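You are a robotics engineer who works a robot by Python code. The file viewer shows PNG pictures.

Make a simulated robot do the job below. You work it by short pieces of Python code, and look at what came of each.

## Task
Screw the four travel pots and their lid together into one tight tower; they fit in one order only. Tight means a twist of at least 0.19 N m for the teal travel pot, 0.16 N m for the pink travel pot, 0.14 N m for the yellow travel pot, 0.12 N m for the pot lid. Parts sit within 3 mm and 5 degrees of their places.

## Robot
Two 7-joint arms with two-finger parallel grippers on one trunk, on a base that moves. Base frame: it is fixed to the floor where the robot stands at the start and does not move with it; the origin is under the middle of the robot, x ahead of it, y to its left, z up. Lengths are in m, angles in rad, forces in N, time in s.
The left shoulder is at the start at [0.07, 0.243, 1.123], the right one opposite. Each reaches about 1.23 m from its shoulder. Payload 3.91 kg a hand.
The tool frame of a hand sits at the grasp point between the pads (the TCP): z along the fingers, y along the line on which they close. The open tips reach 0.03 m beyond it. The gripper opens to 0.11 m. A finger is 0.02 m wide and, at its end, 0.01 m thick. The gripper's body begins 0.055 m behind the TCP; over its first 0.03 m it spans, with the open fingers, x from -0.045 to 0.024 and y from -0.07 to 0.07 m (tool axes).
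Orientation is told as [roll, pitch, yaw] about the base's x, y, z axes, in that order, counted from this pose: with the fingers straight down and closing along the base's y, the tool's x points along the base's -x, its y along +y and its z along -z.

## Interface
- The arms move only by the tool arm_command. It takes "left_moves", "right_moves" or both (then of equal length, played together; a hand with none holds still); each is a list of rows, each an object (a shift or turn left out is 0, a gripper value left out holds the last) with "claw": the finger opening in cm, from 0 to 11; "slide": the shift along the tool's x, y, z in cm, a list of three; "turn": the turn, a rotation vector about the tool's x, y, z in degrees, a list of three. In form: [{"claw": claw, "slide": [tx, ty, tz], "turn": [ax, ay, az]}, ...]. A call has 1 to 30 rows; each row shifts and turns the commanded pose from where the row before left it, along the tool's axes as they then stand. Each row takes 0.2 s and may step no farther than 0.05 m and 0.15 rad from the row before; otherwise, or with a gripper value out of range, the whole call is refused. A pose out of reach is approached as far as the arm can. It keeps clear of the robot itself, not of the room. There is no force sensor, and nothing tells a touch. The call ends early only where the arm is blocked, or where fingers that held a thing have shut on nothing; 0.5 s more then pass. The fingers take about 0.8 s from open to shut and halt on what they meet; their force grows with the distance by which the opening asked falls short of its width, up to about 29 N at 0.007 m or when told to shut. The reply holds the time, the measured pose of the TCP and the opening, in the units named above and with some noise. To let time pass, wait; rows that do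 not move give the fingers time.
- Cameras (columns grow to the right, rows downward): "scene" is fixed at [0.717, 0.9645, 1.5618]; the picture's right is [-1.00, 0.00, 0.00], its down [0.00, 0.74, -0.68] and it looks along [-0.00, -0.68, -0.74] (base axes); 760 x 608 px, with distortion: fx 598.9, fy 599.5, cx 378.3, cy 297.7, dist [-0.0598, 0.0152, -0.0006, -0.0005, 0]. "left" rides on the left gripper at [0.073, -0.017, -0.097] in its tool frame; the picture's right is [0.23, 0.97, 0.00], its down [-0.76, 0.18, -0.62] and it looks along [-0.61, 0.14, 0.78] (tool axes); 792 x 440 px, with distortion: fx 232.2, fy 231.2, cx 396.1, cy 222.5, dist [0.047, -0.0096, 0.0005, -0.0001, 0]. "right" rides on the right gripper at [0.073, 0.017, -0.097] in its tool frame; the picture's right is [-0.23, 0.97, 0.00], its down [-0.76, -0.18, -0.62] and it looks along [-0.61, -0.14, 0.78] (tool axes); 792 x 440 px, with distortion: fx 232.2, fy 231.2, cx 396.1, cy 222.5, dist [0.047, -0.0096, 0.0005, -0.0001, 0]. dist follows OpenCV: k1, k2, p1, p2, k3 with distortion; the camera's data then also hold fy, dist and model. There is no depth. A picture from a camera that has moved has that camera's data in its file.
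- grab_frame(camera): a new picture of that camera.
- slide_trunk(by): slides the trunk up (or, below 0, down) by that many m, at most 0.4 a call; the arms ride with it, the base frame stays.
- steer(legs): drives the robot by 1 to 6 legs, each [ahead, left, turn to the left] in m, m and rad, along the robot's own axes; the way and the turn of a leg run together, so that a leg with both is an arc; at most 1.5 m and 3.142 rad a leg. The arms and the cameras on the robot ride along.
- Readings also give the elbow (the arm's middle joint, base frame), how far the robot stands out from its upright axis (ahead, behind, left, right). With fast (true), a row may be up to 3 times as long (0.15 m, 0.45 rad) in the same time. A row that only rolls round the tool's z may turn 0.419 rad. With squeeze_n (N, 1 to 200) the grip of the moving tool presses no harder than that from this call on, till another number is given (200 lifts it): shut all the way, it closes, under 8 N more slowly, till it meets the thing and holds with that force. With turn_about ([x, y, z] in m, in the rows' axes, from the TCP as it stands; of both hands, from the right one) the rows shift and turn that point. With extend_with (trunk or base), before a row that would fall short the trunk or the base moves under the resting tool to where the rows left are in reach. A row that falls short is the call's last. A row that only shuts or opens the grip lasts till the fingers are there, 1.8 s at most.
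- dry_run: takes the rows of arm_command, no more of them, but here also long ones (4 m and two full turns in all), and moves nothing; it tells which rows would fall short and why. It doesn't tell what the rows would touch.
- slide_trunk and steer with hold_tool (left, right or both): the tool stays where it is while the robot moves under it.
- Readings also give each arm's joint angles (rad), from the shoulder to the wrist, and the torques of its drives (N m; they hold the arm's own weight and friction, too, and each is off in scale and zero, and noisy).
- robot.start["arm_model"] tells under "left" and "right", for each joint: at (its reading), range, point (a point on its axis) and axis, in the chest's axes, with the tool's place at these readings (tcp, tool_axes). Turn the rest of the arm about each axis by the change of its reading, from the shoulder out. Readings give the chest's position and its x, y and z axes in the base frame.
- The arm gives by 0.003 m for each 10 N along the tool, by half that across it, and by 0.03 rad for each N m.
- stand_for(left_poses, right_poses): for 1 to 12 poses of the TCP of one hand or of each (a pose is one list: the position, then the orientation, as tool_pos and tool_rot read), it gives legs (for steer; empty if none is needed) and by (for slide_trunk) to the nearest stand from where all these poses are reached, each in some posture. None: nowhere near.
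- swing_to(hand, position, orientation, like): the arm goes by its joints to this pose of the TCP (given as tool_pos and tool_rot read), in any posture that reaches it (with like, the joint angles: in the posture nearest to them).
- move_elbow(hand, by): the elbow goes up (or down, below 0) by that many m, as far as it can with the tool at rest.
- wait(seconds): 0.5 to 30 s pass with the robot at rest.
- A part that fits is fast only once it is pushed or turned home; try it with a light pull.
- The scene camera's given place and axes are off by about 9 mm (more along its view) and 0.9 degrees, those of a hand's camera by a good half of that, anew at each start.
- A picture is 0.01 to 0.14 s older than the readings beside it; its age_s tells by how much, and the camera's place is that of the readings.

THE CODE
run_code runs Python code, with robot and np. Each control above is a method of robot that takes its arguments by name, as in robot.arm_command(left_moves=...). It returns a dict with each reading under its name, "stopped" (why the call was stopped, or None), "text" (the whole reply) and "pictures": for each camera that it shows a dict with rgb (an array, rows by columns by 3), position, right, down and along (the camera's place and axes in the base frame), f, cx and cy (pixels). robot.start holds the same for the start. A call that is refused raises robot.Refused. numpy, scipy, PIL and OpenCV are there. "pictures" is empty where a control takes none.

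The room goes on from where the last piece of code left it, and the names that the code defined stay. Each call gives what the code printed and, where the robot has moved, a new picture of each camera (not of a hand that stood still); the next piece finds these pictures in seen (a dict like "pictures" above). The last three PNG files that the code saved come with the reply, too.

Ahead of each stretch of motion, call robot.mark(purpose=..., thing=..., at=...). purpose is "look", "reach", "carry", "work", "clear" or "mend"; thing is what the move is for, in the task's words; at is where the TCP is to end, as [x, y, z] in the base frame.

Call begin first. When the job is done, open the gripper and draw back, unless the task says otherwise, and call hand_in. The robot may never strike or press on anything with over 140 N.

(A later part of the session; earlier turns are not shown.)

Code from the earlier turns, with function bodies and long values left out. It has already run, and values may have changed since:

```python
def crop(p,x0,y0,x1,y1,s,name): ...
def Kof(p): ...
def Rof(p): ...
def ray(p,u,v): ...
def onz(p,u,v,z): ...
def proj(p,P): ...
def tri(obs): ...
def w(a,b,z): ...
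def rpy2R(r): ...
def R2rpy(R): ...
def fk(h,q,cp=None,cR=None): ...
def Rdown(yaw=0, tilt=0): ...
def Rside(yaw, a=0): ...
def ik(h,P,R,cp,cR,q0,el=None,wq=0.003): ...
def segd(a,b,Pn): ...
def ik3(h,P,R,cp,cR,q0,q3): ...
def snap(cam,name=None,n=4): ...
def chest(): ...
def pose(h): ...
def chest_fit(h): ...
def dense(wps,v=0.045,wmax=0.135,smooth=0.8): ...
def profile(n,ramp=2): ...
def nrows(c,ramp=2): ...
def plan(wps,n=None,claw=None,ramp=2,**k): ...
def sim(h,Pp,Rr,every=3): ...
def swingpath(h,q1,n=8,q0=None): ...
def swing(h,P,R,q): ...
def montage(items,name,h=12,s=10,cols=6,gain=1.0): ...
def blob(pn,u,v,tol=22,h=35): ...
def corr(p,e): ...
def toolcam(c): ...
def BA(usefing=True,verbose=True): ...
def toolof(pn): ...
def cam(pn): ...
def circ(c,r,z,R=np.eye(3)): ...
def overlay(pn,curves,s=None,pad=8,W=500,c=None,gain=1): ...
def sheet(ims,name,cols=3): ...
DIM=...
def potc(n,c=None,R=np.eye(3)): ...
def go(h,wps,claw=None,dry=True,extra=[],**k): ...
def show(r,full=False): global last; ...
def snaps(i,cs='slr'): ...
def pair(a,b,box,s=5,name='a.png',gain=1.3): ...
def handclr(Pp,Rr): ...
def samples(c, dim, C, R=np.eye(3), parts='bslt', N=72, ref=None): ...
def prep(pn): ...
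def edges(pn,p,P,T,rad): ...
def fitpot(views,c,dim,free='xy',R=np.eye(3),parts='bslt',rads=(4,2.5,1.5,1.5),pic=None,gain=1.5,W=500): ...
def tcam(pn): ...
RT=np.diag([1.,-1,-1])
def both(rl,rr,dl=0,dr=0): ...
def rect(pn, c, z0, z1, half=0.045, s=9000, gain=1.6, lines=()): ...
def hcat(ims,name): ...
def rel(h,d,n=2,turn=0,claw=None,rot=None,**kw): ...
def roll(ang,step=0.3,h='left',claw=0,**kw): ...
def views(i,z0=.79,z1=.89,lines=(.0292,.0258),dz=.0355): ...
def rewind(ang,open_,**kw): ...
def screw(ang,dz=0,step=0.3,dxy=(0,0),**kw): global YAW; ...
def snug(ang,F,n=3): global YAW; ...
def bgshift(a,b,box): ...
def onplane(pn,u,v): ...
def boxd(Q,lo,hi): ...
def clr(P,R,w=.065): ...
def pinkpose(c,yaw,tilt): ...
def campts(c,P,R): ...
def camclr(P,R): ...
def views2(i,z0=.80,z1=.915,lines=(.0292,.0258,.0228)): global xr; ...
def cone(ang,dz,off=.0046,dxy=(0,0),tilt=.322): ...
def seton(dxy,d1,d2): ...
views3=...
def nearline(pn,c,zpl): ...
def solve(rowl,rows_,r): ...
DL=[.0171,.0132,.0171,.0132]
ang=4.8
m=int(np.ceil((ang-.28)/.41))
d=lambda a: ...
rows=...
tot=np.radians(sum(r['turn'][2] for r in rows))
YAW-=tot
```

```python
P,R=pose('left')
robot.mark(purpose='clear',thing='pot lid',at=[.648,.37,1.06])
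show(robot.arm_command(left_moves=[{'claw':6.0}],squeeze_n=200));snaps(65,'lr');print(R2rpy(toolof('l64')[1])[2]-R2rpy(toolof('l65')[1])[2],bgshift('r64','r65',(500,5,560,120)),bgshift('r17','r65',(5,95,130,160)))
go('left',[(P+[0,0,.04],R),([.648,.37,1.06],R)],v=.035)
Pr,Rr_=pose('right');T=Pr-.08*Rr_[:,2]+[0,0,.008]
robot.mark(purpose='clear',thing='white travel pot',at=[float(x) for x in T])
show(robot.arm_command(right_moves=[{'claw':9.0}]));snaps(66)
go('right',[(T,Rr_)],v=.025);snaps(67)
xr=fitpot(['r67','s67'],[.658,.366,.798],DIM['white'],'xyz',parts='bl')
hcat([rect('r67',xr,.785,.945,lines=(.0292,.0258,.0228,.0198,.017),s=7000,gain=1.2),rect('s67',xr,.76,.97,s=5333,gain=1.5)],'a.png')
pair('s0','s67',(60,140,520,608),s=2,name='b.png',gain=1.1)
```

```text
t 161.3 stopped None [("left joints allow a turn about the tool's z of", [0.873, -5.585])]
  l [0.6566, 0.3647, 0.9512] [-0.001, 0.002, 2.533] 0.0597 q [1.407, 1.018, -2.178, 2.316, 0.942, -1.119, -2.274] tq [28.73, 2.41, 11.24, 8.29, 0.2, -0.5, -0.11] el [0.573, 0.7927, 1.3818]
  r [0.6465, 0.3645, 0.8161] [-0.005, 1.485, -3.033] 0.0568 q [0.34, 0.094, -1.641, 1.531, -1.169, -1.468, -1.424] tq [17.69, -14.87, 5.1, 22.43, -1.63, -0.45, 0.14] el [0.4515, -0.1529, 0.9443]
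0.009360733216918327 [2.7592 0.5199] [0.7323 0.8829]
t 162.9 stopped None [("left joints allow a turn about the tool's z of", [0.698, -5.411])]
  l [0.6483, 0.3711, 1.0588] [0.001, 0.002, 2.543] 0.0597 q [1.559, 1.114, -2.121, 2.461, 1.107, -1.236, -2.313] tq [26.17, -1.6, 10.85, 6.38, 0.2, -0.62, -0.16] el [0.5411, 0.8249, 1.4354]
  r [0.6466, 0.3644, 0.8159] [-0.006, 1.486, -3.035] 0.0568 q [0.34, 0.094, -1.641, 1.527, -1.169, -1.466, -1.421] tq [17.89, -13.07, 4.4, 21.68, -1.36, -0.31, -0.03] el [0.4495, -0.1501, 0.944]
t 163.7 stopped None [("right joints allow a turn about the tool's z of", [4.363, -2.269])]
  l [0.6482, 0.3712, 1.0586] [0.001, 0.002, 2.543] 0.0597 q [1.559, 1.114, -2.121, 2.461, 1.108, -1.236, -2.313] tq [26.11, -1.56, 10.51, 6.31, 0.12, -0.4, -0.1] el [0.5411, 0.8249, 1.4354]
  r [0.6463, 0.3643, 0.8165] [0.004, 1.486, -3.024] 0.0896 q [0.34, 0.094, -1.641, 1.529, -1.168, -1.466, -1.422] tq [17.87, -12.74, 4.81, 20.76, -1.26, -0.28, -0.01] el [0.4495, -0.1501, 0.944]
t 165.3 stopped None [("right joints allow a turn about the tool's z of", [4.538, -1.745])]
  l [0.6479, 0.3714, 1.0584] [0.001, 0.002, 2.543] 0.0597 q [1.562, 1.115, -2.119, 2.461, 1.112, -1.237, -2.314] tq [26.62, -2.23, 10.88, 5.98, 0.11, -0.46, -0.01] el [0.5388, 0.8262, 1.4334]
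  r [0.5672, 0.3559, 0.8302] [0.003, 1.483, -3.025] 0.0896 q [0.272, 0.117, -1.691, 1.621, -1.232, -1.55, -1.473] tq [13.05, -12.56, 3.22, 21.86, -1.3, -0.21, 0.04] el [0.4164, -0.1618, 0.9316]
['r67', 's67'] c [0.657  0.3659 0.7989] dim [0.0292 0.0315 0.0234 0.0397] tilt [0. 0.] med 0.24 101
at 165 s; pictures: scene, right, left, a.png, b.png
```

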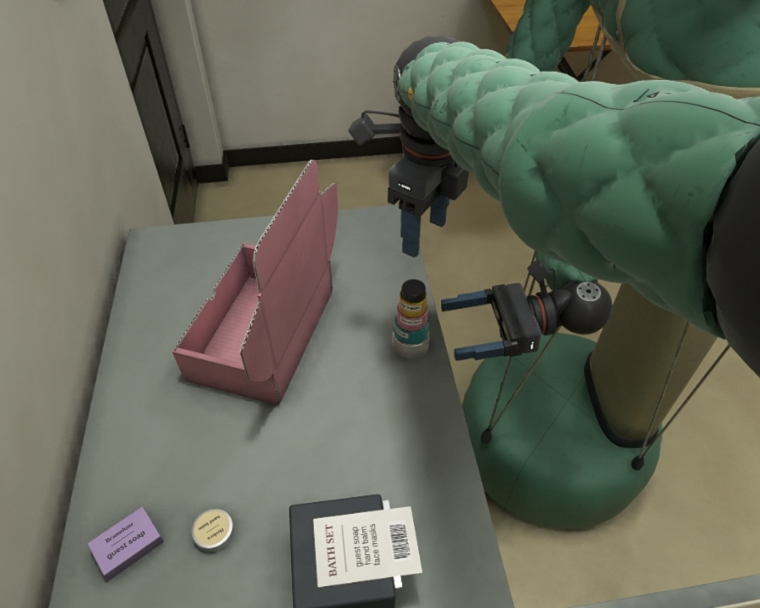

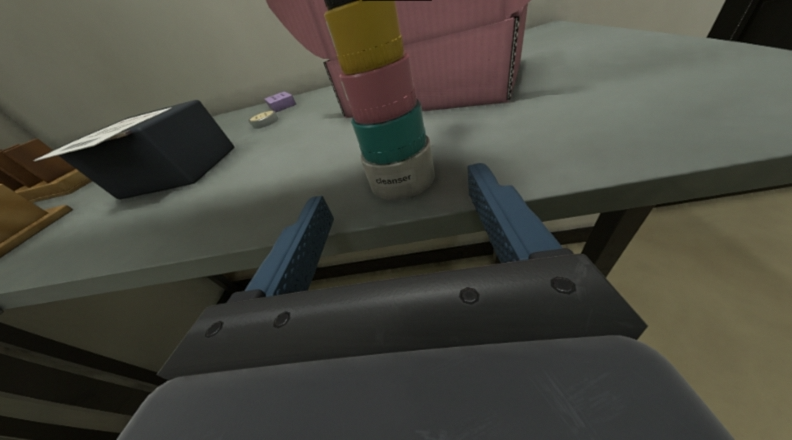

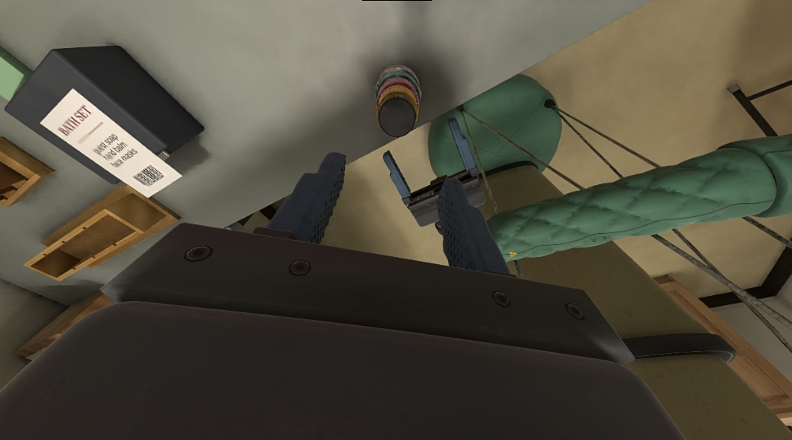

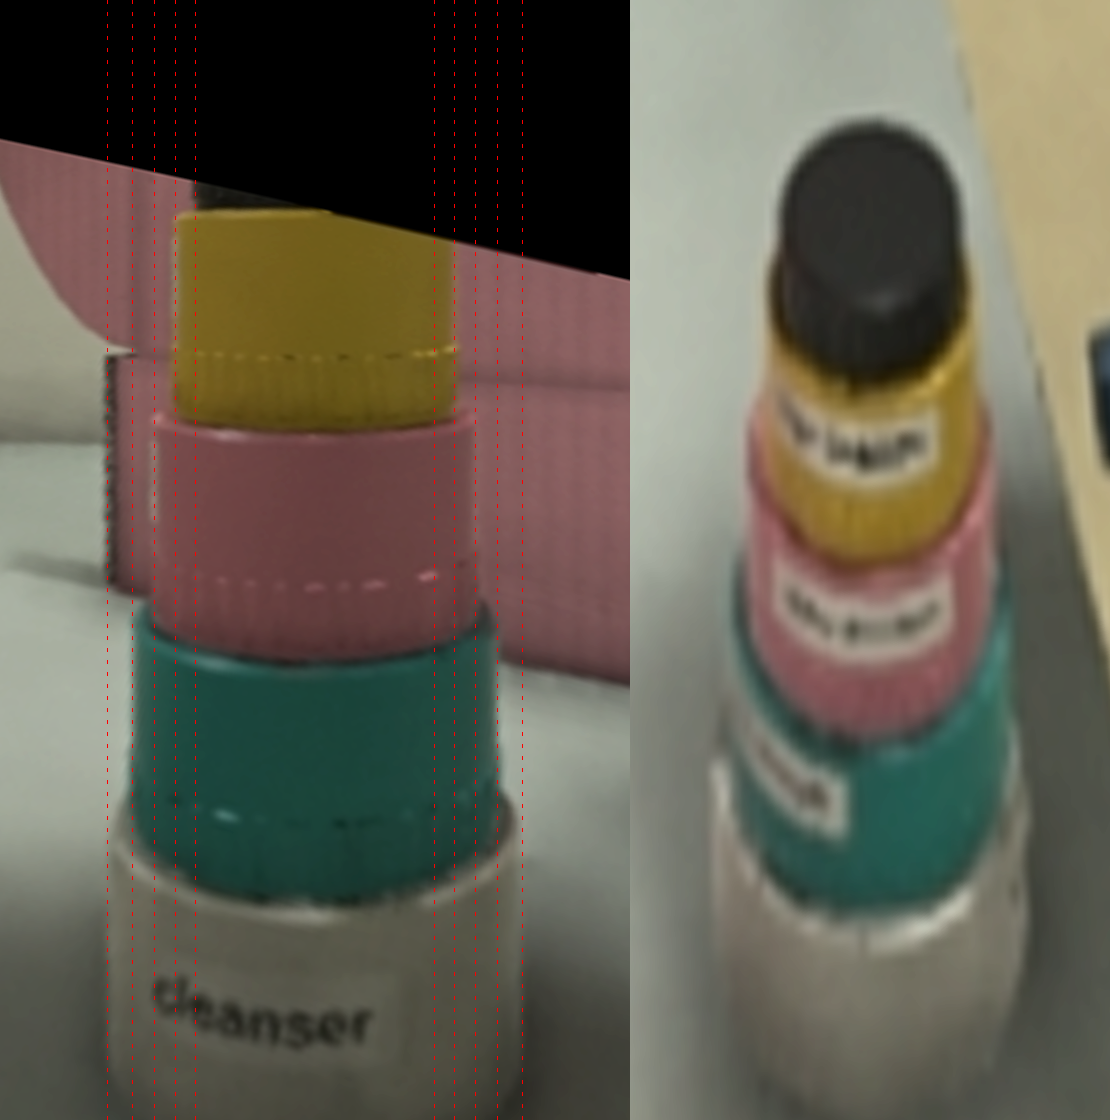

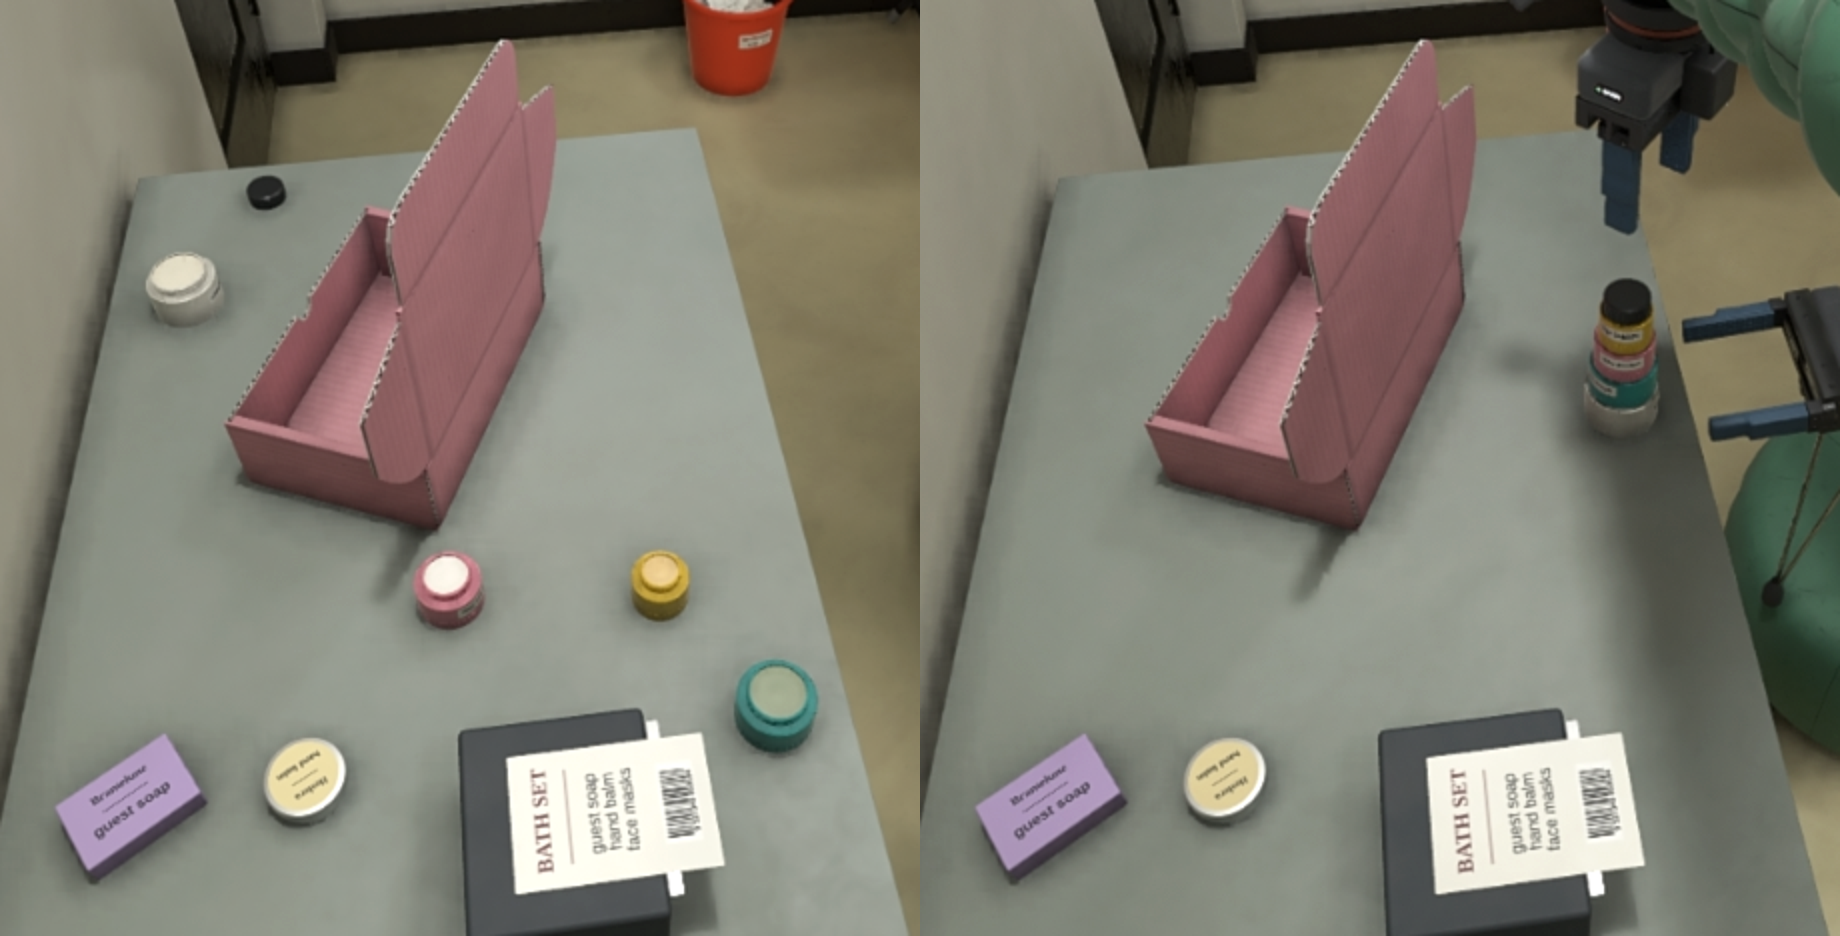

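Request:
hand_in()

```text
Handed in.
```

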